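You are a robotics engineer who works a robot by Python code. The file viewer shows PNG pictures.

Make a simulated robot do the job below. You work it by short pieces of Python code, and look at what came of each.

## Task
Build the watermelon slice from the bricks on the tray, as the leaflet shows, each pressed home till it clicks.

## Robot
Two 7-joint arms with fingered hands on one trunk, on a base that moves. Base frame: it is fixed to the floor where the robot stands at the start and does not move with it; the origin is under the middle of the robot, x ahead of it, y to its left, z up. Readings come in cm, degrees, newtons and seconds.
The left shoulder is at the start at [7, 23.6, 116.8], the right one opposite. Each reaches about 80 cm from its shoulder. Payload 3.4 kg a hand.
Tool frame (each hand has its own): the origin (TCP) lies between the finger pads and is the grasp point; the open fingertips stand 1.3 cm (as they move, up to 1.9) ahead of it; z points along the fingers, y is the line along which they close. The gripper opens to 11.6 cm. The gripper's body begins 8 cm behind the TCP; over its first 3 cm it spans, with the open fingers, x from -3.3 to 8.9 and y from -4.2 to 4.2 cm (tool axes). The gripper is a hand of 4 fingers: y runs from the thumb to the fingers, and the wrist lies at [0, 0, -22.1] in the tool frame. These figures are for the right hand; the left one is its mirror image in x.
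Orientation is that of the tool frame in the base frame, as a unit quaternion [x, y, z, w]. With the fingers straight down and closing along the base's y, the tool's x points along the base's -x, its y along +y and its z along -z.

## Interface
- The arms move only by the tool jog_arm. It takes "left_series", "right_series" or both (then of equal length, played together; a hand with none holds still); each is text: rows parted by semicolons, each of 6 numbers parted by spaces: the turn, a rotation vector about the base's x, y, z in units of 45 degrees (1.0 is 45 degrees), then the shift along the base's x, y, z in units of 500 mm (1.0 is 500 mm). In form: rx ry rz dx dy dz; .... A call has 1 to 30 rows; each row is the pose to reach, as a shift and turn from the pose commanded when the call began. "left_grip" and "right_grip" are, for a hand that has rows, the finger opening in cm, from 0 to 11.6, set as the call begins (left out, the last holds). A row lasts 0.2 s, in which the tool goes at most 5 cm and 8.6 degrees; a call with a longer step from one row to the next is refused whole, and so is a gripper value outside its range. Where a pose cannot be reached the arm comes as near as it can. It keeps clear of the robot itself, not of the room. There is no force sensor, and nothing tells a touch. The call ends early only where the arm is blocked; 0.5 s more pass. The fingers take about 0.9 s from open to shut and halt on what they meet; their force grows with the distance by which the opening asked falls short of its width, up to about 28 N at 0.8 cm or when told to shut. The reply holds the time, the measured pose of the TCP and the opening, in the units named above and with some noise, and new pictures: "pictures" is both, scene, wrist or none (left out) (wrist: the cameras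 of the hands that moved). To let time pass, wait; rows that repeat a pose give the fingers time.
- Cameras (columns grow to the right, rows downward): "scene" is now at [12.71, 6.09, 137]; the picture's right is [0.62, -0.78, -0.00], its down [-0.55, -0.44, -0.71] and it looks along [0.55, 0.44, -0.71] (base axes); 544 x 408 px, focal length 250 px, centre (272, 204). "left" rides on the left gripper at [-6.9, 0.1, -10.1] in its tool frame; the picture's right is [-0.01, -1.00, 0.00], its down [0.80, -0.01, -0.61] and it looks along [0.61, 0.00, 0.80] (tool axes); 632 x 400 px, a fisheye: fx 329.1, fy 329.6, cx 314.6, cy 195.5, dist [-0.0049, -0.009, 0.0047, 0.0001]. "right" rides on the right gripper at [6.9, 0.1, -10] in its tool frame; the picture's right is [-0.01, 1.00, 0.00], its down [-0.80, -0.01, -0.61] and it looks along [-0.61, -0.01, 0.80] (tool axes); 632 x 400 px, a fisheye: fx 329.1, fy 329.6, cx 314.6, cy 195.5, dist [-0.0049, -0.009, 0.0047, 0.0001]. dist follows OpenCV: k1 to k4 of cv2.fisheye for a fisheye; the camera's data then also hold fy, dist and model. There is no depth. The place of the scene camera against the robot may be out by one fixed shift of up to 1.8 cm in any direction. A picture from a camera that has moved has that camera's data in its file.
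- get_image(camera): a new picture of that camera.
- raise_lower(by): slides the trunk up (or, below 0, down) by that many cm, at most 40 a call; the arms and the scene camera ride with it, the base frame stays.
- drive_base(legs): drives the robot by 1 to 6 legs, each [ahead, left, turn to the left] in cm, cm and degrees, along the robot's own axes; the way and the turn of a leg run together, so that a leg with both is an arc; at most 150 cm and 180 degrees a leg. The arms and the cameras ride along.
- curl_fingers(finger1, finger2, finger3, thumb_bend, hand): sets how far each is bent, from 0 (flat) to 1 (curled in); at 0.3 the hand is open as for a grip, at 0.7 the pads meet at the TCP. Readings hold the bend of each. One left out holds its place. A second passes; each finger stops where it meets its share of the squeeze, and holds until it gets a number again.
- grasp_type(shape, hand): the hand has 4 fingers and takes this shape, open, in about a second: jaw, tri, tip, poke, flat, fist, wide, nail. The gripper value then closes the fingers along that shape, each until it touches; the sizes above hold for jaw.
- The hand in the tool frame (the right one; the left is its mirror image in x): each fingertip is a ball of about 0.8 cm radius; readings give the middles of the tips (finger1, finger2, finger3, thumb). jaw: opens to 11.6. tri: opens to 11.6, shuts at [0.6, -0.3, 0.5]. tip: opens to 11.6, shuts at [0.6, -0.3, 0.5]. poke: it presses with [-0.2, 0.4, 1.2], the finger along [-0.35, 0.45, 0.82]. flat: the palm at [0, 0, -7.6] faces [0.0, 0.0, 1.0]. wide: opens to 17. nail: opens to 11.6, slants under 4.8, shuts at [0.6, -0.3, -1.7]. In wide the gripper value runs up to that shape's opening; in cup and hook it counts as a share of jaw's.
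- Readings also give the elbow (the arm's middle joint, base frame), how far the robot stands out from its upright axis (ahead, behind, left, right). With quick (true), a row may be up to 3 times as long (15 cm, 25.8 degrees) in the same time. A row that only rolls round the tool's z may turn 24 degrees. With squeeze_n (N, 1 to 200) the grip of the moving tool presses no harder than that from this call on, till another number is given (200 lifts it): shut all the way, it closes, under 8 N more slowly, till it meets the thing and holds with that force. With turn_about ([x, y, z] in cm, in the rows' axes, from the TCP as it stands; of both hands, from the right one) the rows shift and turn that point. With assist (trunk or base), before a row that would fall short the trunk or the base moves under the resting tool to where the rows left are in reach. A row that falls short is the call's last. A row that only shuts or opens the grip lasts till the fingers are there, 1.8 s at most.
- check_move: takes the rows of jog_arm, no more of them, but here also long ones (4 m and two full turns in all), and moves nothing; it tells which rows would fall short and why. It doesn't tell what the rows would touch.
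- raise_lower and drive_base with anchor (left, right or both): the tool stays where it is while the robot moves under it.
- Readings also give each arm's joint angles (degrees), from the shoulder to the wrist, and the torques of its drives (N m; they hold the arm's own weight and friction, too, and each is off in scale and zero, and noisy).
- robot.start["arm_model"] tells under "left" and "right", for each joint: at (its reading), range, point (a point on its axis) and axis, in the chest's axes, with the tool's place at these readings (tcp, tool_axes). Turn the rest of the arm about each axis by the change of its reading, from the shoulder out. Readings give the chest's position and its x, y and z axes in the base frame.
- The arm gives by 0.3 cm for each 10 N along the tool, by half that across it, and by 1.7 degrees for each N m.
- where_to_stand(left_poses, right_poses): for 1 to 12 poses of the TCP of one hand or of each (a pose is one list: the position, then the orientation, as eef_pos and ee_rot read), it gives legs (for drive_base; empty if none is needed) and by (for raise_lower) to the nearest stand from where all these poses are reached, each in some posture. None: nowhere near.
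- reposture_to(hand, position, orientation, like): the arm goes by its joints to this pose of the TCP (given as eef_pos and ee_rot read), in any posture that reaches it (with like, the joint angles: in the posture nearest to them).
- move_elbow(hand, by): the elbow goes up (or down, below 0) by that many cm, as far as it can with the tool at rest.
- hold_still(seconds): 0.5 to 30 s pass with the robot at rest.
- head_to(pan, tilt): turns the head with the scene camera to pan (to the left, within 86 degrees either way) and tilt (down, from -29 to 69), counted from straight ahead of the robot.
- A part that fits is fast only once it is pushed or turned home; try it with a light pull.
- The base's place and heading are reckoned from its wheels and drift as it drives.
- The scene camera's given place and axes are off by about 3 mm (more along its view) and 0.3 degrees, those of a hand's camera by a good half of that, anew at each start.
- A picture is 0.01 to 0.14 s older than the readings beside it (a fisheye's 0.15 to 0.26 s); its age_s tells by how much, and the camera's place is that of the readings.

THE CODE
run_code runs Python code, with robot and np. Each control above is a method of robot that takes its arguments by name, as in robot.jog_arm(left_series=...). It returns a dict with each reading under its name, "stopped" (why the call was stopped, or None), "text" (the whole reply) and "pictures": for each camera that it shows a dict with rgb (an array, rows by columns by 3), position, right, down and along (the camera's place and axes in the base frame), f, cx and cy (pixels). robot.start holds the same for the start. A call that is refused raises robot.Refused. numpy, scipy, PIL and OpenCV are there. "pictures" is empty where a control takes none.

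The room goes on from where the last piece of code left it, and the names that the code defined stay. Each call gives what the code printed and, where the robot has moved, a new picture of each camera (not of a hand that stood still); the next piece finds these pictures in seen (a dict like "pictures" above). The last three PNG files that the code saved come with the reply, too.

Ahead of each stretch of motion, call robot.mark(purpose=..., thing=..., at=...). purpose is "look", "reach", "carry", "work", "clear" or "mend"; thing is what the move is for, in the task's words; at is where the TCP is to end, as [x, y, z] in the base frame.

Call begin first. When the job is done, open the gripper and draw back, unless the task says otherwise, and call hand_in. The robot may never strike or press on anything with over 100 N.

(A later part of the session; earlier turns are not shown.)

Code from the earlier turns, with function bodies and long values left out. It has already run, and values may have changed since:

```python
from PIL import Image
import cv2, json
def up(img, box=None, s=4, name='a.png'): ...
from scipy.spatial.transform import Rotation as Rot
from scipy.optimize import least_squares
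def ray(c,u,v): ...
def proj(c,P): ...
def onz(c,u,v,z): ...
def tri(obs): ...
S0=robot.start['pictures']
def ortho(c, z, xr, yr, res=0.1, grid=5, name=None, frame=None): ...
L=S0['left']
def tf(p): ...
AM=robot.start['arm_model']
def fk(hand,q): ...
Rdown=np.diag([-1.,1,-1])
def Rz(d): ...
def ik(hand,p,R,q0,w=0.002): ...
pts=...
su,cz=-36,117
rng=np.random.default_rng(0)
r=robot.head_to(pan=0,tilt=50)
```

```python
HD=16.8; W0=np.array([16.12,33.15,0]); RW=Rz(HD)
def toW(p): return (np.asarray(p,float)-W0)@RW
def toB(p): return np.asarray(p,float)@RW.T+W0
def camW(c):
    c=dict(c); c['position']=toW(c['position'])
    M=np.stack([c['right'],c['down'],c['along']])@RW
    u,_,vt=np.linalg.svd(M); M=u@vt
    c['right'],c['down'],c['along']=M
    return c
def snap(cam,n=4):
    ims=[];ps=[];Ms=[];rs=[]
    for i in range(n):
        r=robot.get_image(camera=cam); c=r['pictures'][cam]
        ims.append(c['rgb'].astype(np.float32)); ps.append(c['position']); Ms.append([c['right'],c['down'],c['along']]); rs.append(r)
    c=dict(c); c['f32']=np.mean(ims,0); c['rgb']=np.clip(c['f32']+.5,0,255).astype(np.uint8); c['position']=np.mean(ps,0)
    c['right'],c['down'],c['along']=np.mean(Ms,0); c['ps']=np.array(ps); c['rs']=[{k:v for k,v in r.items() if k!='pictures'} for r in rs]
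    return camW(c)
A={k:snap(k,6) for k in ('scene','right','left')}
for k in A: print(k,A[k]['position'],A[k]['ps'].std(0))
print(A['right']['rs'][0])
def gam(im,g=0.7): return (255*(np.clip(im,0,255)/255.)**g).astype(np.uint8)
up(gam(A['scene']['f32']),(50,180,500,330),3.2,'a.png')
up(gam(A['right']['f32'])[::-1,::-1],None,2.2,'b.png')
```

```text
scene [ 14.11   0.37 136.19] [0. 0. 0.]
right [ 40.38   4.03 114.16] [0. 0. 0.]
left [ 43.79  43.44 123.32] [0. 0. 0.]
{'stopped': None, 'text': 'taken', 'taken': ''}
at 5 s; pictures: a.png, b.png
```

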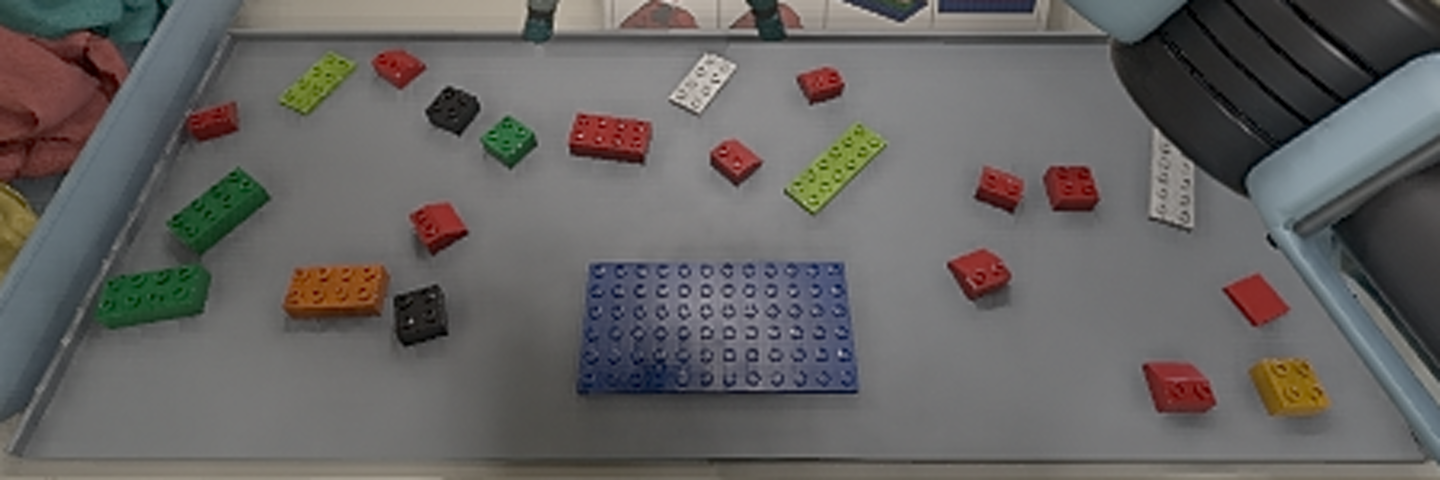

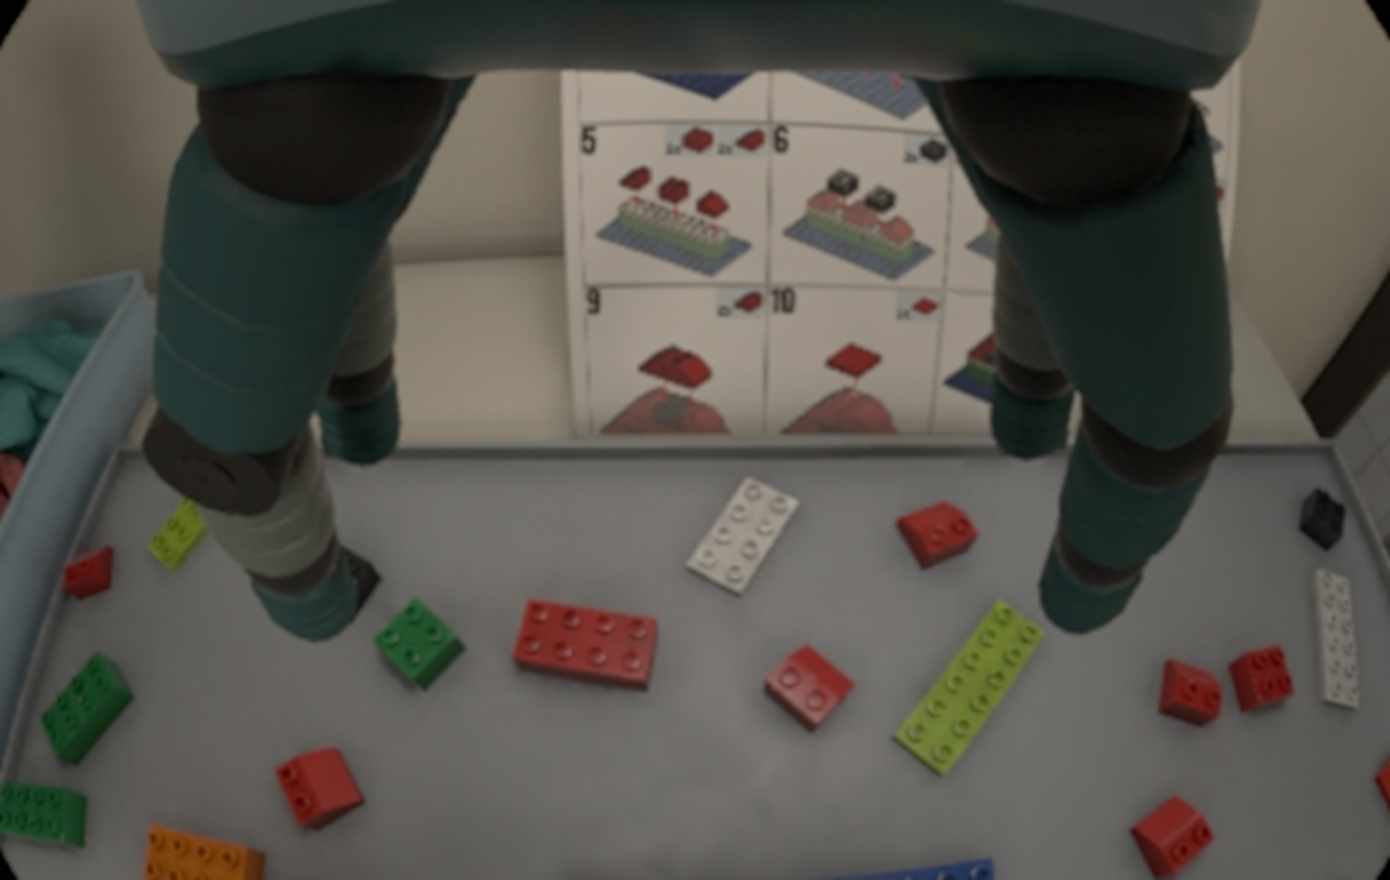

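```python
S0W={k:camW(v) for k,v in S0.items()}
for nm,a,b in [('5',(271,110),(363.5,335.2)),('10',(292.5,138.7),(275.4,262.5)),('9',(267,134),(361.7,262.5)),('6',(296.6,114.4),(276.3,335.2))]:
    print(nm,tri([(S0W['scene'],)+a,(A['right'],)+b]))
print('TR',tri([(S0W['scene'],394.6,89.4),(A['scene'],392,83)]))
def fl(x,y,s=2.2): return (631-((x+.5)/s-.5),399-((y+.5)/s-.5))
def sc(x,y): return (50+(x+.5)/3.2-.5,180+(y+.5)/3.2-.5)
for a,b in [((668,97),(687,566)),((714,52),(750,477)),((785,194),(893,738)),((863,123),(1001,599)),((843,262),(991,859))]:
    print(tri([(A['scene'],)+sc(*a),(A['right'],)+fl(*b)]))
print(tri([(A['scene'],)+sc(587,262),(A['left'],543.5,27)]),tri([(A['scene'],)+sc(578,390),(A['left'],532,84)]),tri([(A['scene'],)+sc(858,390),(A['left'],607,101)]))
r=robot.check_move(right_series="0 0 0 0 0 0"); print(r)
```

```text
5 (array([74.53,  9.32, 95.49]), [array([ 0.3, -0.9]), array([ 0.4, -2.7])])
10 (array([70.57, -1.05, 87.58]), [array([ 0.4, -0.5]), array([ 0.8, -1.8])])
9 (array([71.53,  9.73, 86.81]), [array([ 0.6, -0.5]), array([ 1.3, -1.9])])
6 (array([74.53, -0.78, 95.46]), [array([ 0.2, -0.7]), array([ 0.3, -2.2])])
TR (array([ 80.32, -30.99, 106.32]), [array([ 0.2, -0.3]), array([-0.2,  0.3])])
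(array([57.88,  4.18, 81.25]), [array([-0.3,  0.1]), array([-0.7,  0.2])])
(array([65.47,  0.25, 78.52]), [array([-0.7,  0.4]), array([-1.5,  1. ])])
(array([48.63, -5.65, 80.23]), [array([-0.1,  0.1]), array([-0.4,  0.2])])
(array([ 55.8 , -12.85,  80.23]), [array([-0.1,  0.2]), array([-0.3,  0.4])])
(array([41.94, -9.46, 81.46]), [array([-0.3,  0.2]), array([-0.8,  0.5])])
(array([42.43,  9.76, 80.52]), [array([-0. ,  0.1]), array([ 0.1, -0.1])]) (array([32.97,  9.44, 80.27]), [array([ 0., -0.]), array([-0.,  0.])]) (array([33.1 , -9.84, 80.63]), [array([ 0.5, -1.1]), array([-1. ,  0.7])])
{'stopped': None, 'text': 'every row is in reach\nright fingertips at the last pose, as now bent (base frame): [[56.3, 56.3, 103.6], [60.0, 57.4, 103.6], [63.8, 44.7, 103.7], [60.2, 43.6, 103.7]]', 'every row is in reach': '', 'right fingertips at the last pose, as now bent (base frame)': [[56.3, 56.3, 103.6], [60.0, 57.4, 103.6], [63.8, 44.7, 103.7], [60.2, 43.6, 103.7]], 'pictures': {}}
at 5 s; pictures: scene
```

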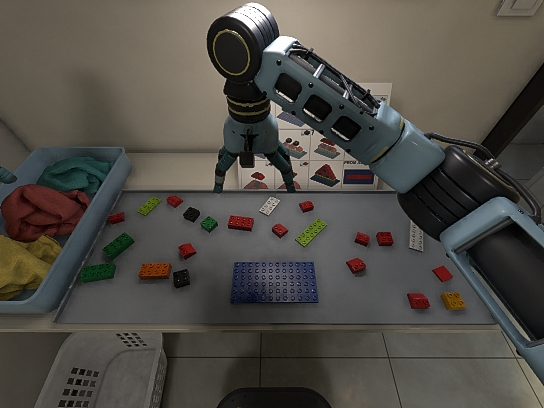

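```python
from scipy.spatial.transform import Slerp
ST={'r':None}; CMD={}; LOG=[]
def poseW(r,hand):
    return toW(r[hand+'_eef_pos']), RW.T@Rot.from_quat(r[hand+'_ee_rot']).as_matrix()
def Ry(d): return Rot.from_euler('y',d,degrees=True).as_matrix()
def Rx(d): return Rot.from_euler('x',d,degrees=True).as_matrix()
def RD(yaw): return Rz(yaw)@Rdown
def yawof(R): return np.degrees(np.arctan2(-R[1,0],-R[0,0]))
def ang(Ra,Rb): return np.degrees(Rot.from_matrix(Ra@Rb.T).magnitude())
def path(p0,R0,wps,vmax=4.6,wmax=8.0,blend=0.35,n=None,ease=True):
    # polyline with rounded corners, sampled with an eased speed
    P=[np.array(p0,float)]+[np.array(w[0],float) for w in wps]; Rs=[R0]+[w[1] for w in wps]
    d=[max(np.linalg.norm(P[i+1]-P[i])/vmax,ang(Rs[i+1],Rs[i])/wmax,1e-3) for i in range(len(wps))]
    s=np.r_[0,np.cumsum(d)]; T=s[-1]
    sl=Slerp(s,Rot.from_matrix(np.array(Rs))); P=np.array(P)
    def pos(t): return np.array([np.interp(t,s,P[:,k]) for k in range(3)]).T
    acc=min(1.0,T/2) if ease else 0
    N=int(np.ceil(T+acc-1e-6)) if n is None else n
    N=max(N,1)
    tt=np.arange(1,N+1)/N*(T+acc)
    if acc>0: u=np.where(tt<acc,tt**2/(2*acc),np.where(tt>T,T-(T+acc-tt)**2/(2*acc),tt-acc/2))
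    else: u=tt
    u=np.clip(u,0,T); out=[]
    for t in u:
        h=min(blend*3,t,T-t)
        out.append((pos(np.linspace(t-h,t+h,9)).mean(0),sl(t).as_matrix()))
    return out
def rows(hand,poses):
    p0,R0=CMD[hand]; o=[]
    for p,R in poses:
        rv=RW@Rot.from_matrix(R@R0.T).as_rotvec()*180/np.pi/45; dp=RW@(p-p0)/50
        o.append(' '.join(f'{x:.6f}' for x in np.r_[rv,dp]))
    return ';'.join(o)
def show(r,hands=('left','right')):
    for h in hands:
        p,R=poseW(r,h)
        print(h,'t',r['time_s'],'pos',p,'cmd',CMD[h][0],'yaw %.1f'%yawof(R),'rot err',np.degrees(Rot.from_matrix(R@CMD[h][1].T).as_rotvec()),'w',r[h+'_gripper_width'],'q',r[h+'_joint angles'])
    if r['stopped']: print('STOPPED',r['stopped'])
    known=('time_s','left_','right_','trunk travel','robot x','stands out','chest','head pan')
    for l in r['text'].split('\n'):
        if not l.startswith(known): print('  >',l)
def play(P,grip=None,quiet=False,**kw):
    # P: {hand:[(p,R),...]}
    N=max(len(v) for v in P.values()); P={h:list(v)+[v[-1]]*(N-len(v)) for h,v in P.items()}
    for i in range(0,N,30):
        a={h+'_series':rows(h,v[i:i+30]) for h,v in P.items()}
        if grip and i==0:
            for h,g in grip.items(): a[h+'_grip']=g
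        r=robot.jog_arm(**a,**kw); ST['r']=r; LOG.append({k:v for k,v in r.items() if k!='pictures'})
        for h,v in P.items(): CMD[h]=v[i:i+30][-1]
        if r['stopped']: break
    if not quiet or r['stopped']: show(r,list(P))
    return r
def go(hand,wps,grip=None,vmax=4.6,wmax=8.0,n=None,blend=0.35,**kw):
    return play({hand:path(*CMD[hand],wps,vmax,wmax,blend,n)},None if grip is None else {hand:grip},**kw)
def chk(hand,wps):
    t=robot.check_move(**{hand+'_series':rows(hand,path(*CMD[hand],wps)[:30])})['text']; print(t)
CMD['right']=(np.array([47.25,3.93,104.15]),RD(0)); CMD['left']=(toW([38.99,85.47,113.33]),RD(0))
tgt=(np.array([67.5,-10.5,101.5]),Ry(-29)@Rdown)
print(tgt[1][:,2]); chk('right',[tgt])
robot.mark(purpose="look",thing="leaflet",at=toB(tgt[0]).tolist())
r=go('right',[tgt])
B1=snap('right',10)
up(gam(B1['f32'])[::-1,::-1],(120,30,520,340),3.5,'a.png')
```

```text
[ 0.48  0.   -0.87]
every row is in reach
right fingertips at the last pose, as now bent (base frame): [[80.4, 48.4, 100.1], [83.5, 49.4, 102.0], [87.4, 36.8, 102.0], [84.2, 35.8, 100.2]]
right t 7.2 pos [ 67.24 -10.55 101.69] cmd [ 67.5 -10.5 101.5] yaw 0.2 rot err [-0.41  0.03 -0.04] w 11.58 q [86.2, 20.0, -75.4, 67.6, 60.5, -80.7, -44.1]
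  > right joints allow a turn about the tool's z of: [250.0, -130.0]
at 7 s; pictures: scene, right, a.png
```

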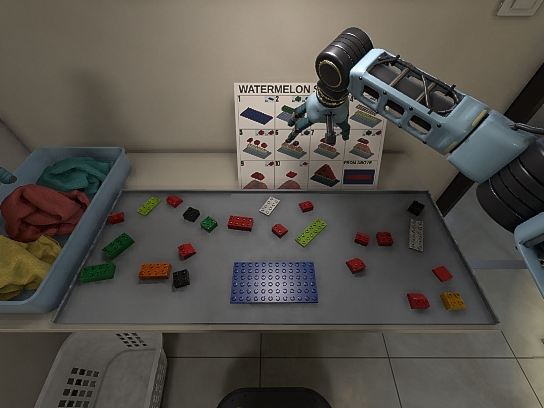

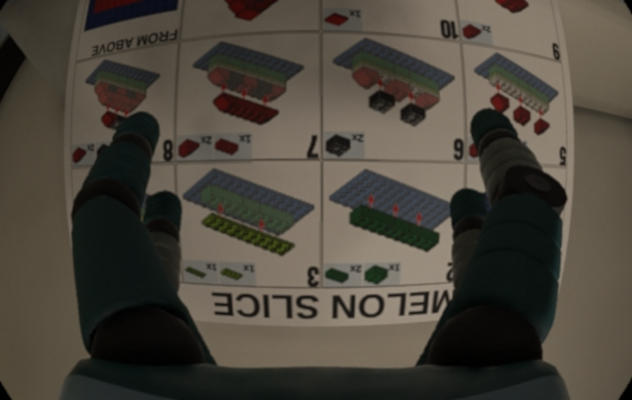

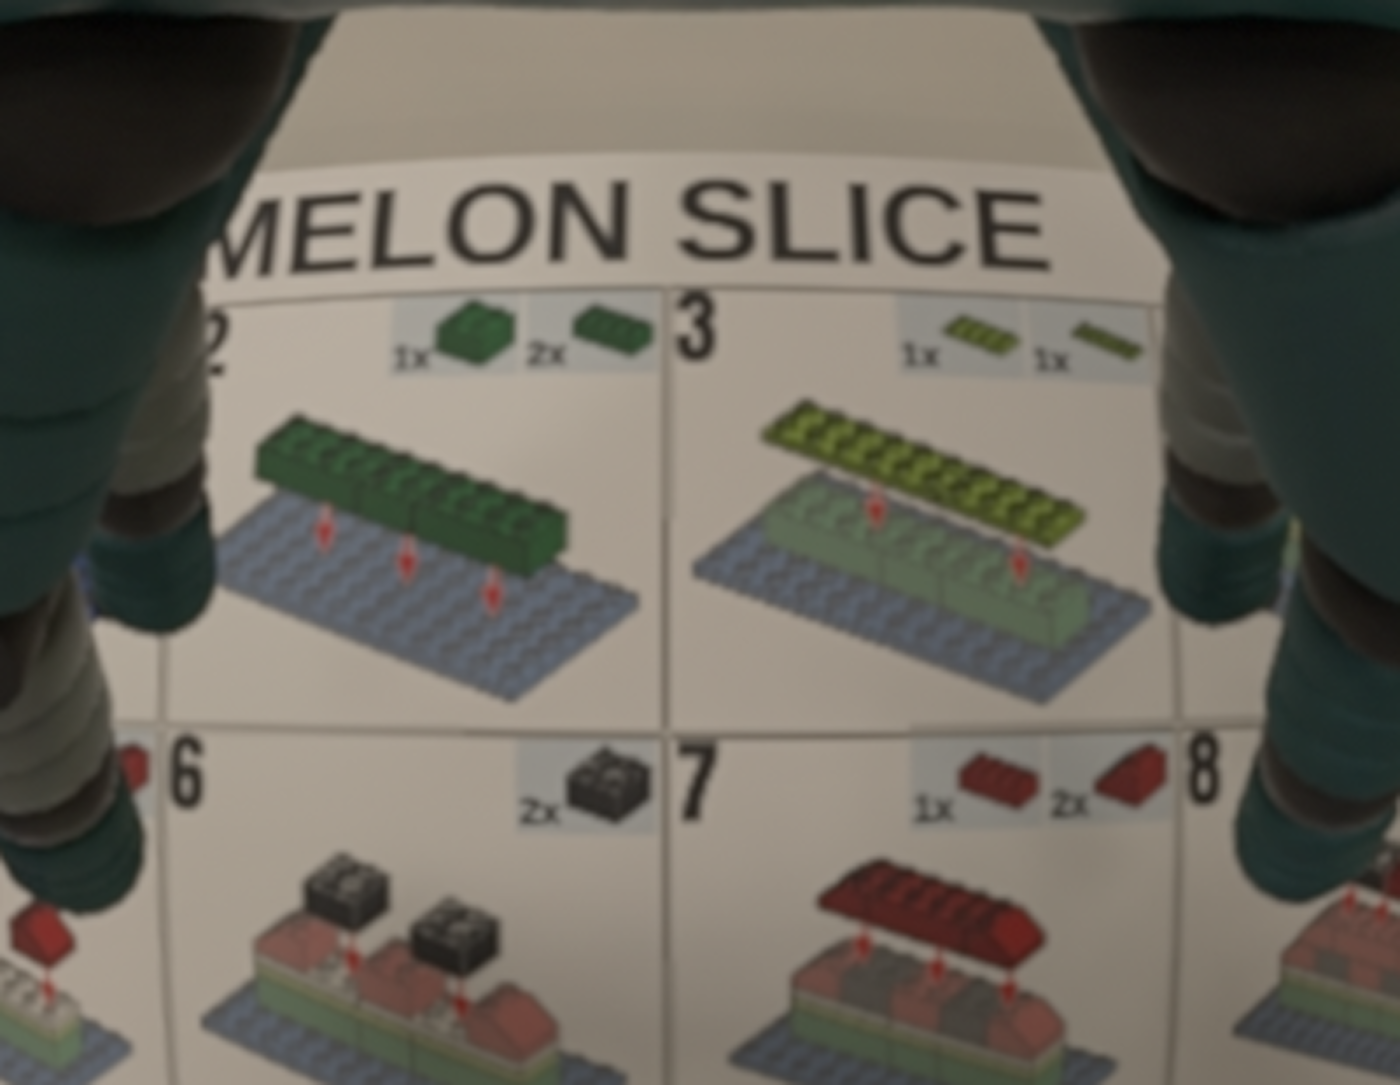

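```python
tgt=(np.array([66.5,-24.5,97.5]),Ry(-29)@Rdown)
robot.mark(purpose="look",thing="leaflet",at=toB(tgt[0]).tolist())
r=go('right',[tgt])
B2=snap('right',10)
up(gam(B2['f32'])[::-1,::-1],(150,30,480,400),3.5,'a.png')
```

```text
right t 8.7 pos [ 66.28 -24.57  97.55] cmd [ 66.5 -24.5  97.5] yaw 0.2 rot err [-0.22  0.01  0.12] w 11.58 q [78.4, 41.3, -72.0, 78.4, 62.4, -74.5, -54.1]
  > right joints allow a turn about the tool's z of: [280.0, -120.0]
at 9 s; pictures: scene, right, a.png
```

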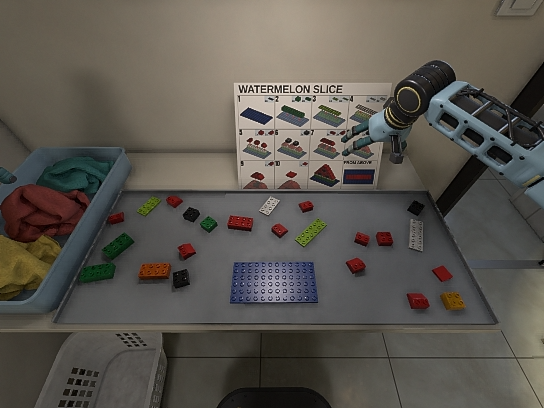

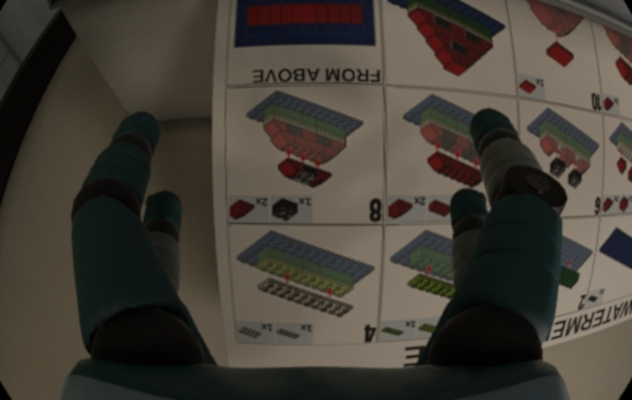

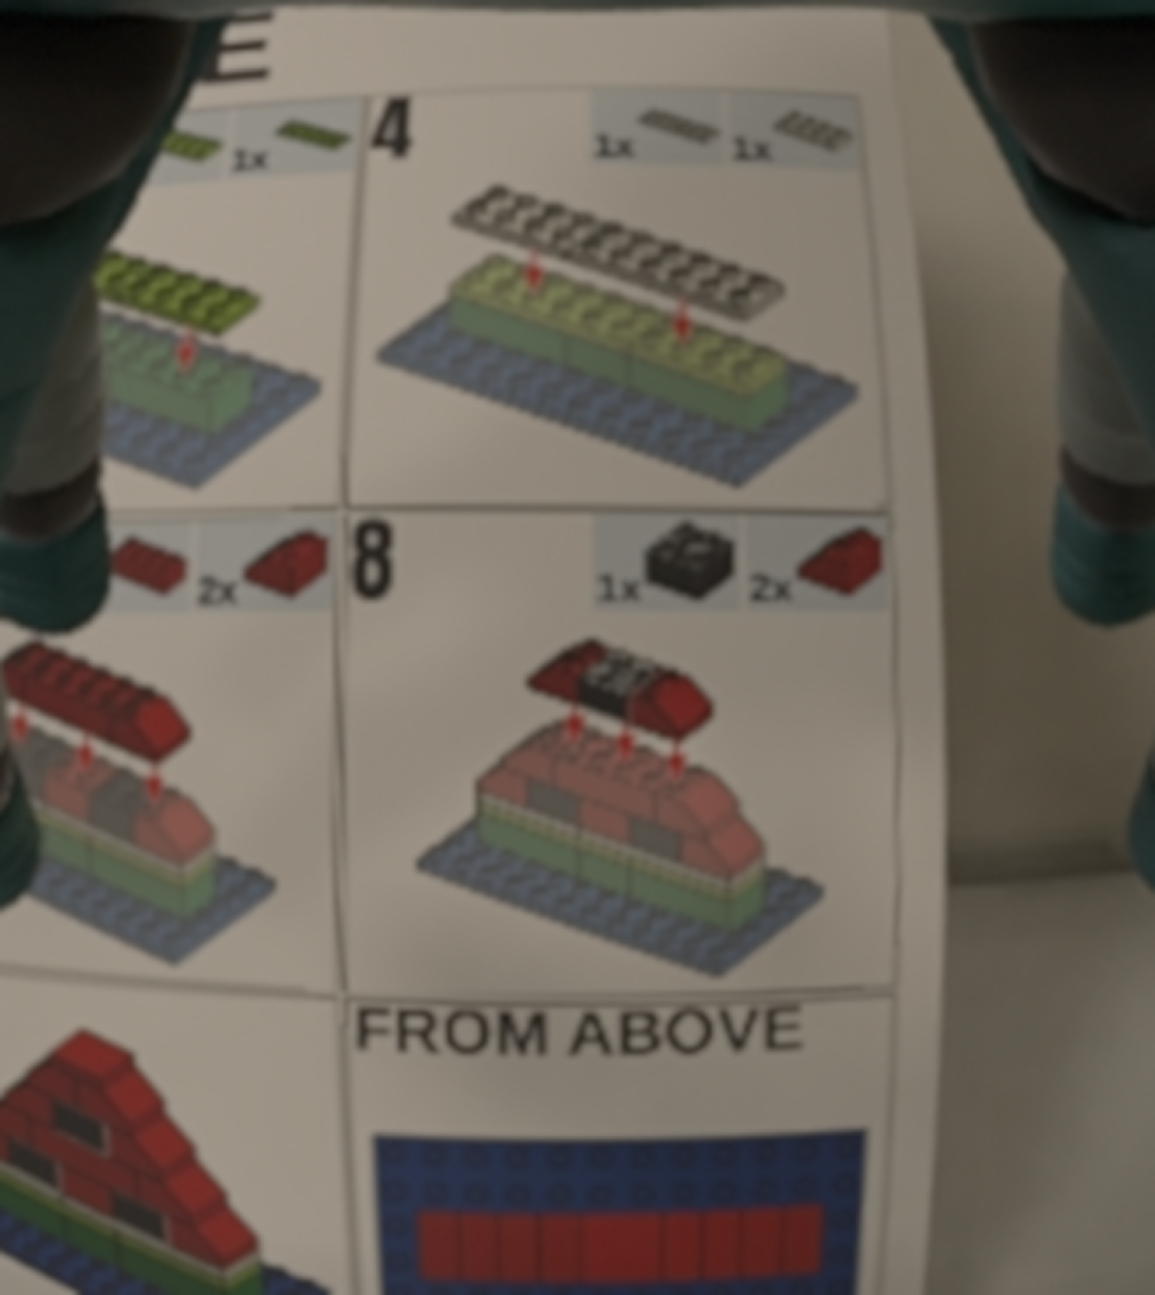

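```python
import os,shutil,time,scipy
print(os.cpu_count(),shutil.which('gcc'),cv2.__version__,scipy.__version__,np.__version__)
A['scene']=snap('scene',12); A['left']=snap('left',8)
im=ortho(A['scene'],81.5,(22,70),(-52,52),0.075,name='a.png')
up(gam(A['left']['f32']),(270,0,632,130),4,'b.png')
```

```text
2 None 4.12.0 1.16.1 2.3.5
at 9 s; pictures: a.png, b.png
```

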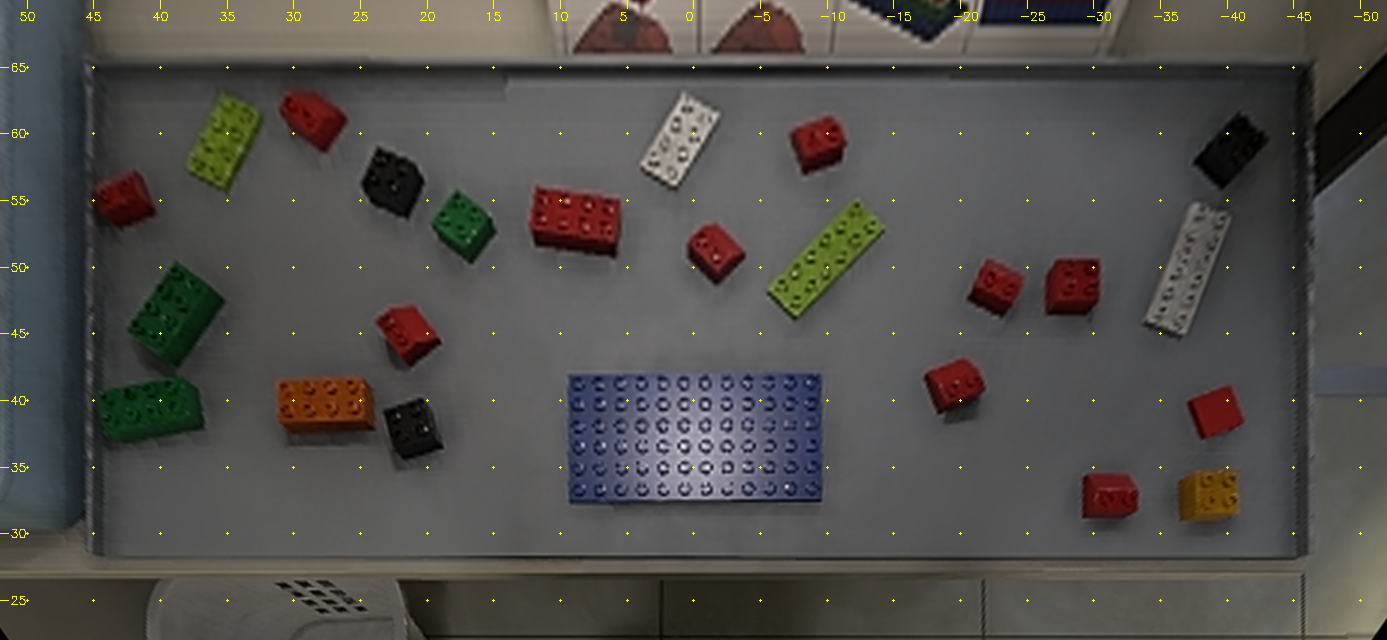

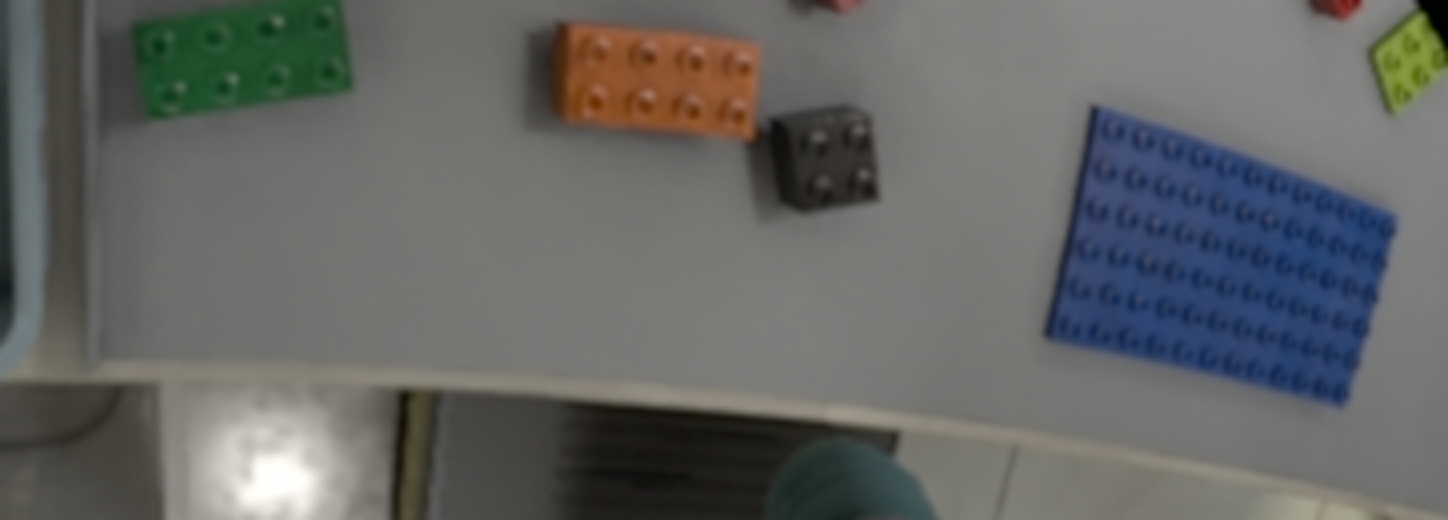

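```python
src=r'''
DIM=dict(P=1.6,HB=1.92,HP=0.64,HBASE=0.64,SR=0.48,SH=0.35,LIP=0.35,CL=0.01)
def mk(kind,nx,p,R,name='',ny=2):
    if np.isscalar(R): R=Rz(R)
    return dict(kind=kind,nx=nx,ny=ny,p=np.array(p,float),R=R,name=name)
def hgt(k): return {'brick':DIM['HB'],'slope':DIM['HB'],'plate':DIM['HP'],'tile':DIM['HP'],'base':DIM['HBASE']}[k]
def geom(pt):
    P=DIM['P']; a=pt['nx']*P/2-DIM['CL']; b=pt['ny']*P/2-DIM['CL']; h=hgt(pt['kind'])
    if pt['kind']=='slope': prof=[(-a,0),(a,0),(a,DIM['LIP']),(0,h),(-a,h)]
    else: prof=[(-a,0),(a,0),(a,h),(-a,h)]
    F=[]
    for i in range(len(prof)):
        (x0,z0),(x1,z1)=prof[i],prof[(i+1)%len(prof)]
        n=np.array([z1-z0,0,x0-x1]); n=n/np.linalg.norm(n)
        F.append((np.array([[x0,-b,z0],[x1,-b,z1],[x1,b,z1],[x0,b,z0]]),n))
    for s in (-1,1): F.append((np.array([[x,s*b,z] for x,z in prof]),np.array([0,s,0.])))
    if pt['kind']=='tile': S=np.zeros((0,3))
    else:
        xs=(np.arange(pt['nx'])-(pt['nx']-1)/2)*P; ys=(np.arange(pt['ny'])-(pt['ny']-1)/2)*P
        if pt['kind']=='slope': xs=xs[:1]
        S=np.array([[x,y,h] for x in xs for y in ys])
    return F,S
def subdiv(V,L=0.8):
    o=[]
    for i in range(len(V)):
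        a,b=V[i],V[(i+1)%len(V)]; n=max(1,int(np.ceil(np.linalg.norm(b-a)/L)))
        o.append(a+(b-a)*np.arange(n)[:,None]/n)
    return np.concatenate(o)
NL=16; NB=8
_an=np.linspace(0,2*np.pi,NB*3+1); _ci=np.stack([np.cos(_an),np.sin(_an),0*_an],-1)
def order(cam,parts):
    return sorted(range(len(parts)),key=lambda i:(parts[i].get('lay',0),-np.linalg.norm((parts[i]['p']-cam['position'])[:2])))
def labels(cam,parts,roi,ss=4):
    x0,y0,x1,y1=roi; im=np.zeros(((y1-y0)*ss,(x1-x0)*ss),np.uint16)
    def px(X): return np.round(np.clip(((proj(cam,X)-[x0,y0]+.5)*ss-.5),-20000,20000)*16).astype(np.int32)
    for i in order(cam,parts):
        pt=parts[i]; F,S=geom(pt); R,p=pt['R'],pt['p']; cl=(cam['position']-p)@R; b=1+i*NL
        for k,(V,n) in enumerate(F):
            if (cl-V[0])@n>0: cv2.fillPoly(im,[px(subdiv(V)@R.T+p)],b+k,8,4)
        if len(S):
            S=S[np.argsort(-np.linalg.norm(S-cl,axis=1))]
            lo=S[:,None]+_ci*DIM['SR']; hi=lo+[0,0,DIM['SH']]
            Lo=px(lo@R.T+p); Hi=px(hi@R.T+p)
            vis=((cl-lo)*_ci).sum(-1)>0
            for s in range(len(S)):
                for k in range(NB):
                    if vis[s,3*k:3*k+4].any():
                        cv2.fillPoly(im,[np.concatenate([Lo[s,3*k:3*k+4],Hi[s,3*k:3*k+4][::-1]])],b+8+k,8,4)
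                cv2.fillConvexPoly(im,Hi[s,:-1],b+7,8,4)
    return im
def gb(a,s): return cv2.GaussianBlur(a,(0,0),s,borderType=cv2.BORDER_REPLICATE)
def roi_of(cam,parts,m=10):
    X=np.concatenate([np.concatenate([subdiv(V) for V,n in geom(p)[0]])@p['R'].T+p['p'] for p in parts]); uv=proj(cam,X)
    H,Wd=cam['rgb'].shape[:2]
    return (int(max(0,uv[:,0].min()-m)),int(max(0,uv[:,1].min()-m)),int(min(Wd,uv[:,0].max()+m)),int(min(H,uv[:,1].max()+m)))
def fit(model,x0,steps,nviews=1,focus=None,masks=None,prior=None,blurs=(2,2,1,0,0,0),margin=5,ss=3,verbose=False,gs=6):
    # model(x,v)->(cam,parts); focus: indices of the parts that count; prior: sigma about x0
    x=np.array(x0,float); x00=x.copy(); steps=np.array(steps,float)
    for extra in blurs:
        Hs=np.zeros((len(x),len(x))); g=np.zeros(len(x)); dbg=[]
        for v in range(nviews):
            cam,parts=model(x,v); fo=list(range(len(parts))) if focus is None else [f%len(parts) for f in focus]
            mg=int(margin+2*extra); roi=roi_of(cam,[parts[i] for i in fo],mg+8); a0,b0,a1,b1=roi
            if a1-a0<8 or b1-b0<8: continue
            hh,ww=b1-b0,a1-a0
            I=cam.get('f32',cam['rgb'])[b0:b1,a0:a1].astype(np.float32)
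            psf=cam.get('psf',1.25 if cam.get('model')=='fisheye' else 0.55); sg=float(np.hypot(psf,extra))
            if extra: I=gb(I,extra)
            lab=labels(cam,parts,roi,ss); ids=np.unique(lab); lut=np.zeros(len(parts)*NL+2,np.int64); lut[ids]=np.arange(len(ids)); n=len(ids)
            pix=(np.arange(hh*ss)[:,None]//ss)*ww+np.arange(ww*ss)[None]//ss
            cov=np.bincount((pix*n+lut[lab]).ravel(),minlength=hh*ww*n).reshape(hh,ww,n).astype(np.float32)/ss**2
            isf=np.isin((ids.astype(int)-1)//NL,fo)&(ids>0)
            m=cv2.dilate((cov[...,isf].sum(-1)>0.3).astype(np.uint8),cv2.getStructuringElement(cv2.MORPH_ELLIPSE,(2*mg+1,2*mg+1)))>0
            if masks is not None and masks[v] is not None:
                mm=masks[v].astype(np.uint8)
                if extra: mm=cv2.dilate(mm,np.ones((2*int(extra)+1,)*2,np.uint8))
                m&=mm[b0:b1,a0:a1]==0
            if m.sum()<30: continue
            cov=np.concatenate([gb(np.ascontiguousarray(cov[...,k:k+64]),sg).reshape(hh,ww,-1) for k in range(0,n,64)],-1)
            C=cov[m].astype(np.float64); Im=I[m].astype(np.float64); G=np.ones_like(Im); w=np.ones(len(C)); s2=gs+2*extra
            def sm(vals):
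                t=np.zeros((hh,ww,3),np.float32); t[m]=vals*w[:,None]; return gb(t,s2)[m]
            c0=(C.T@Im+1e-6*Im.mean(0))/(C.sum(0)[:,None]+1e-6)
            for it in range(4):
                Ai=np.linalg.inv((C*w[:,None]).T@C+0.05*np.eye(n))
                col=Ai@((C*w[:,None]).T@(Im/G)+0.05*c0); M=np.maximum(C@col,1)
                SM=sm(M+5)+1e-6; G=np.clip(sm(Im+5)/SM,0.3,3)
                res=(Im+5)/G-5-M; e=np.linalg.norm(res,axis=1); sc_=max(np.median(e)*2.5,3.0); w=1/(1+(e/sc_)**2)
            full=np.zeros((len(parts)*NL+2,3),np.float32)
            for i in range(len(parts)):
                sel=((ids.astype(int)-1)//NL==i)&(ids>0)
                if sel.any(): full[1+i*NL:1+(i+1)*NL]=np.average(col[sel],0,C.sum(0)[sel]+1e-6)
            full[0]=col[0]; full[ids]=np.clip(col,-30,300)
            def ren(xx):
                c2,p2=model(xx,v); return gb(cv2.resize(full[labels(c2,p2,roi,ss)],(ww,hh),interpolation=cv2.INTER_AREA),sg)[m].astype(np.float64)
            J=[]
            for k in range(len(x)):
                d=np.zeros(len(x)); d[k]=steps[k]*(1+extra*.5); j=(ren(x+d)-ren(x-d))/(2*d[k])
                j=j-(M+5)*sm(j)/SM; j=j-C@(Ai@((C*w[:,None]).T@j)); J.append((j*np.sqrt(w)[:,None]).ravel())
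            J=np.array(J); rr=(res*np.sqrt(w)[:,None]).ravel(); var=(rr**2).mean()*4*np.pi*sg**2*3
            Hs+=J@J.T/var; g+=J@rr/var
            Mi=np.zeros((hh,ww,3),np.float32); Mi[m]=(M+5)*G-5; dbg.append(dict(roi=roi,I=I,M=Mi,m=m,rms=np.sqrt((res**2).mean()),cam=cam))
        if prior is not None:
            Pm=np.diag(1/np.array(prior,float)**2); Hs=Hs+Pm; g=g-Pm@(x-x00)
        Cv=np.linalg.inv(Hs+1e-9*np.eye(len(x))); dx=Cv@g
        dx=dx*min(1,np.min(steps*12*(1+extra)/np.maximum(np.abs(dx),1e-9))); x=x+dx
        if verbose: print(extra,x,[round(float(d['rms']),1) for d in dbg])
    return dict(x=x,sd=np.sqrt(np.diag(Cv)),cov=Cv,dx=dx,dbg=dbg,rms=[round(float(d['rms']),1) for d in dbg])
def overlay(cam,parts,roi=None,s=4,mask=None,g=0.7,m=14,flip=False):
    roi=roi or roi_of(cam,parts,m); x0,y0,x1,y1=roi
    im=cv2.resize(gam(cam.get('f32',cam['rgb'])[y0:y1,x0:x1],g),None,fx=s,fy=s,interpolation=cv2.INTER_CUBIC)
    lab=labels(cam,parts,roi,s).astype(int); k=(lab-1)%NL; lab=np.where((lab>0)&(k>=8),lab-k+8,lab)
    e=np.zeros(lab.shape,bool); e[:-1]|=lab[:-1]!=lab[1:]; e[:,:-1]|=lab[:,:-1]!=lab[:,1:]
    if mask is not None:
        mm=cv2.resize(mask[y0:y1,x0:x1].astype(np.uint8),None,fx=s,fy=s,interpolation=cv2.INTER_NEAREST)
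        e&=mm==0; im[cv2.morphologyEx(mm,cv2.MORPH_GRADIENT,np.ones((2,2),np.uint8))>0]=(255,0,255)
    im[e]=(im[e]*0.4+np.array([255,255,0])*0.6).astype(np.uint8)
    return im[::-1,::-1] if flip else im
def sheet(ims,name='a.png',wmax=1500):
    rows_=[];cur=[];w=0
    for im in ims:
        if cur and w+im.shape[1]>wmax: rows_.append(cur);cur=[];w=0
        cur.append(im);w+=im.shape[1]+4
    rows_.append(cur); H=sum(max(i.shape[0] for i in r)+4 for r in rows_); Wd=max(sum(i.shape[1]+4 for i in r) for r in rows_)
    o=np.zeros((H,Wd,3),np.uint8); y=0
    for r in rows_:
        x=0
        for i in r: o[y:y+i.shape[0],x:x+i.shape[1]]=i; x+=i.shape[1]+4
        y+=max(i.shape[0] for i in r)+4
    Image.fromarray(o).save(name)
'''
open('fitlib.py','w').write(src); exec(src)
t=time.time()
def mplate(x,v): return [A['left'],A['scene']][v],[mk('base',12,x[:3],x[3],ny=6)]
for v in (0,1):
    f=fit(lambda x,_:mplate(x,v),[37.6,0,80,90],[.05,.05,.1,.4],blurs=(2,2,1,1,0,0,0))
    print(f['x'],f['sd'],f['rms'],time.time()-t)
    Image.fromarray(overlay(*mplate(f['x'],v),s=8)).save('ab'[v]+'.png')
```

```text
[37.88  0.28 80.33 90.44] [0.01 0.02 0.02 0.06] [3.6] 0.5532965660095215
[37.34 -0.07 80.52 90.52] [0.02 0.01 0.05 0.09] [22.1] 1.226353645324707
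at 9 s; pictures: a.png, b.png
```

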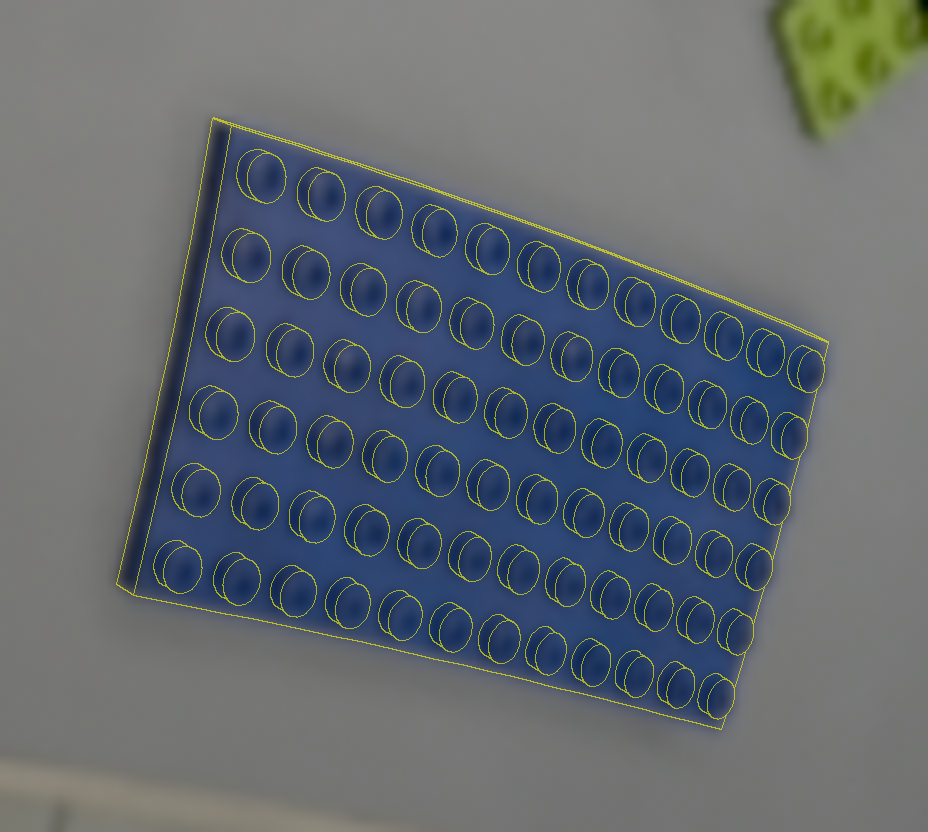

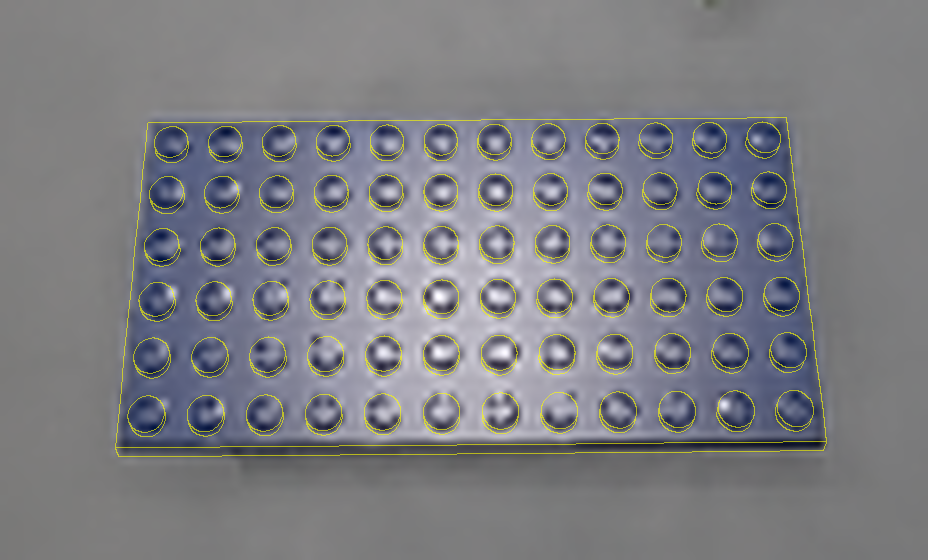

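```python
init=dict(g1=('brick',4,39.2,40.7,100),g2=('brick',4,46.3,38.8,-36),g22=('brick',2,53,17.2,45),bk1=('brick',2,38,21,15),bk2=('brick',2,56.3,22.5,-25),bk3=('brick',2,58.7,-40.2,-35),
 l4=('plate',4,59.7,35.5,-27),l6=('plate',6,51,-10.1,-46),w4=('plate',4,60,1,-28),w6=('plate',6,50.2,-37.3,-20),r24=('brick',4,53.3,8.8,84),r22=('brick',2,48.5,-28.4,0),tile=('tile',2,39.5,-39.8,15),
 org=('brick',4,39.7,27.6,90),yel=('brick',2,32.8,-38.6,0),
 s1=('slope',2,55.2,42.5,None),s2=('slope',2,61,28.5,None),s3=('slope',2,45,21.4,None),s4=('slope',2,51,-1.7,None),s5=('slope',2,59.2,-9.4,None),s6=('slope',2,48.5,-22.7,None),s7=('slope',2,41,-19.6,None),s8=('slope',2,32.8,-31.2,None))
PS={}; ims=[]; t=time.time()
for k,(kind,nx,x,y,yw) in init.items():
    m=lambda X,v:(A['scene'],[mk(kind,nx,[X[0],X[1],80.5],X[2])])
    best=None
    for y0 in ([yw] if yw is not None else range(0,360,30)):
        f=fit(m,[x,y,y0],[.08,.08,2],blurs=(1.5,1,1,.5,0,0),margin=3,ss=4,prior=[1,1,40])
        if best is None or f['rms'][0]<best['rms'][0]: best=f
    PS[k]=(kind,nx,best['x']); print(k,best['x'],best['rms'])
    im=overlay(*m(best['x'],0),s=7,m=5); cv2.putText(im,k,(2,14),0,.55,(255,255,255),1); ims.append(im)
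sheet(ims); print(time.time()-t)
```

```text
g1 [ 39.2   40.69 100.94] [9.3]
g2 [ 46.35  38.8  -35.79] [8.8]
g22 [52.99 17.24 51.74] [10.8]
bk1 [37.81 21.01 17.39] [10.7]
bk2 [ 56.26  22.56 -23.99] [11.5]
bk3 [ 58.68 -40.22 -42.49] [7.2]
l4 [ 59.81  35.53 -26.61] [9.4]
l6 [ 50.96 -10.03 -44.12] [15.3]
w4 [ 59.78   1.03 -31.5 ] [20.7]
w6 [ 50.13 -37.34 -21.41] [12.5]
r24 [53.3   8.73 81.65] [13.5]
r22 [ 48.42 -28.37  -0.36] [9.4]
tile [ 39.32 -39.62  20.11] [6.2]
org [39.56 27.52 92.53] [10.5]
yel [ 32.72 -38.56   1.55] [8.3]
s1 [55.5  43.02 21.75] [9.3]
s2 [ 61.45  28.5  -33.05] [9.3]
s3 [ 45.14  21.42 307.54] [13.2]
s4 [ 51.37  -1.77 315.68] [11.4]
s5 [59.68 -9.27 18.93] [9.1]
s6 [ 48.89 -22.83 -24.94] [9.0]
s7 [ 41.3  -19.57  21.55] [14.0]
s8 [ 33.03 -31.23  -2.36] [9.1]
10.818740606307983
at 9 s; pictures: a.png
```

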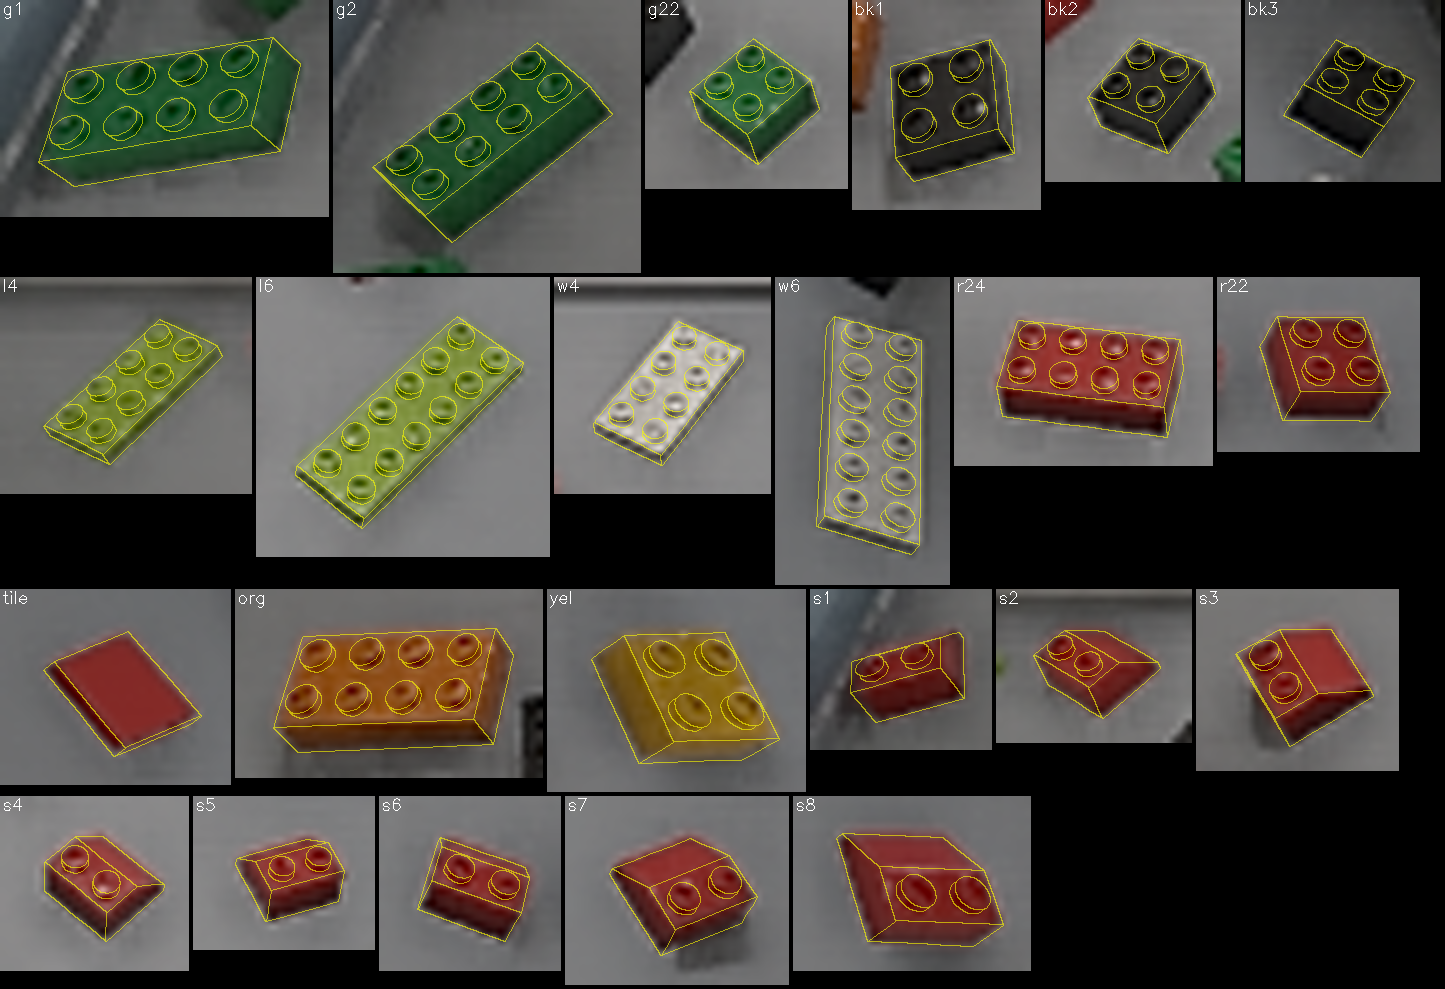

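```python
print('far corner',tri([(A['scene'],124,148),(A['right'],)+fl(140,272)]))
print('far corner',tri([(A['scene'],124,148),(S0W['scene'],150,101)]))
up(gam(A['scene']['f32']),(0,130,160,340),5,'a.png')
up(gam(S0['scene']['rgb']),(40,80,220,210),6,'b.png')
up(gam(A['left']['f32']),(180,0,380,130),6,'c.png')
def P2(k): 
    x=PS[k][2]; return np.array([x[0]+.45,x[1]+.3]),x[2]
g,yw=P2('g2')
seq=[(np.r_[g,92],RD(yw)),(np.r_[g,82],RD(yw)),(np.r_[g,88],RD(yw)),(np.array([37.8,5,88]),RD(-90)),(np.array([37.8,5,82.5]),RD(-90))]
print(robot.check_move(left_series=rows('left',seq))['text'])
for p,R in seq:
    q,e=ik('left',p-[0.1,0.27,116.87],R,np.array([75,30,-90,85,-90,80,-40.])); print(q,round(e,2),fk('left',q)[2][3]+[0,0,116.87])
```

```text
far corner (array([76.32, 45.31, 88.81]), [array([ 0. , -0.8]), array([ 0.1, -1.4])])
far corner (array([ 31.33,  16.6 , 117.88]), [array([-15.2,  41.6]), array([ 12. , -17.7])])
left hand would fall short: row 4, 5 (row 4: joint 1, 2 at its end (1 is at the shoulder); short by 7.3 cm and 11.0 degrees; another posture of the arm reaches the last pose; with assist the robot looks for a place from which the rows are in reach)
left fingertips at the last pose, as now bent (base frame): [[57.5, 48.7, 82.0], [56.4, 52.4, 82.0], [43.8, 48.5, 82.0], [44.9, 44.9, 82.0]]
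[  82.46   71.94  -85.95   95.93  -92.5    87.23 -101.82] 0.0 [ 17.84  48.52 115.73]
[  74.28   68.12  -92.78   90.55  -96.09   72.83 -102.32] 0.0 [ 19.05  47.73 113.39]
[  79.17   71.02  -88.78   94.61  -94.12   81.4  -101.93] 0.0 [ 18.13  48.34 114.88]
[ 83.65  29.46 -96.06 112.73 -98.55  83.65 -95.97] 0.0 [ 31.74  34.38 113.92]
[  80.08   27.8  -102.13  109.09 -103.93   77.22  -96.23] 0.0 [ 31.74  33.69 112.03]
at 9 s; pictures: scene, a.png, b.png, c.png
```

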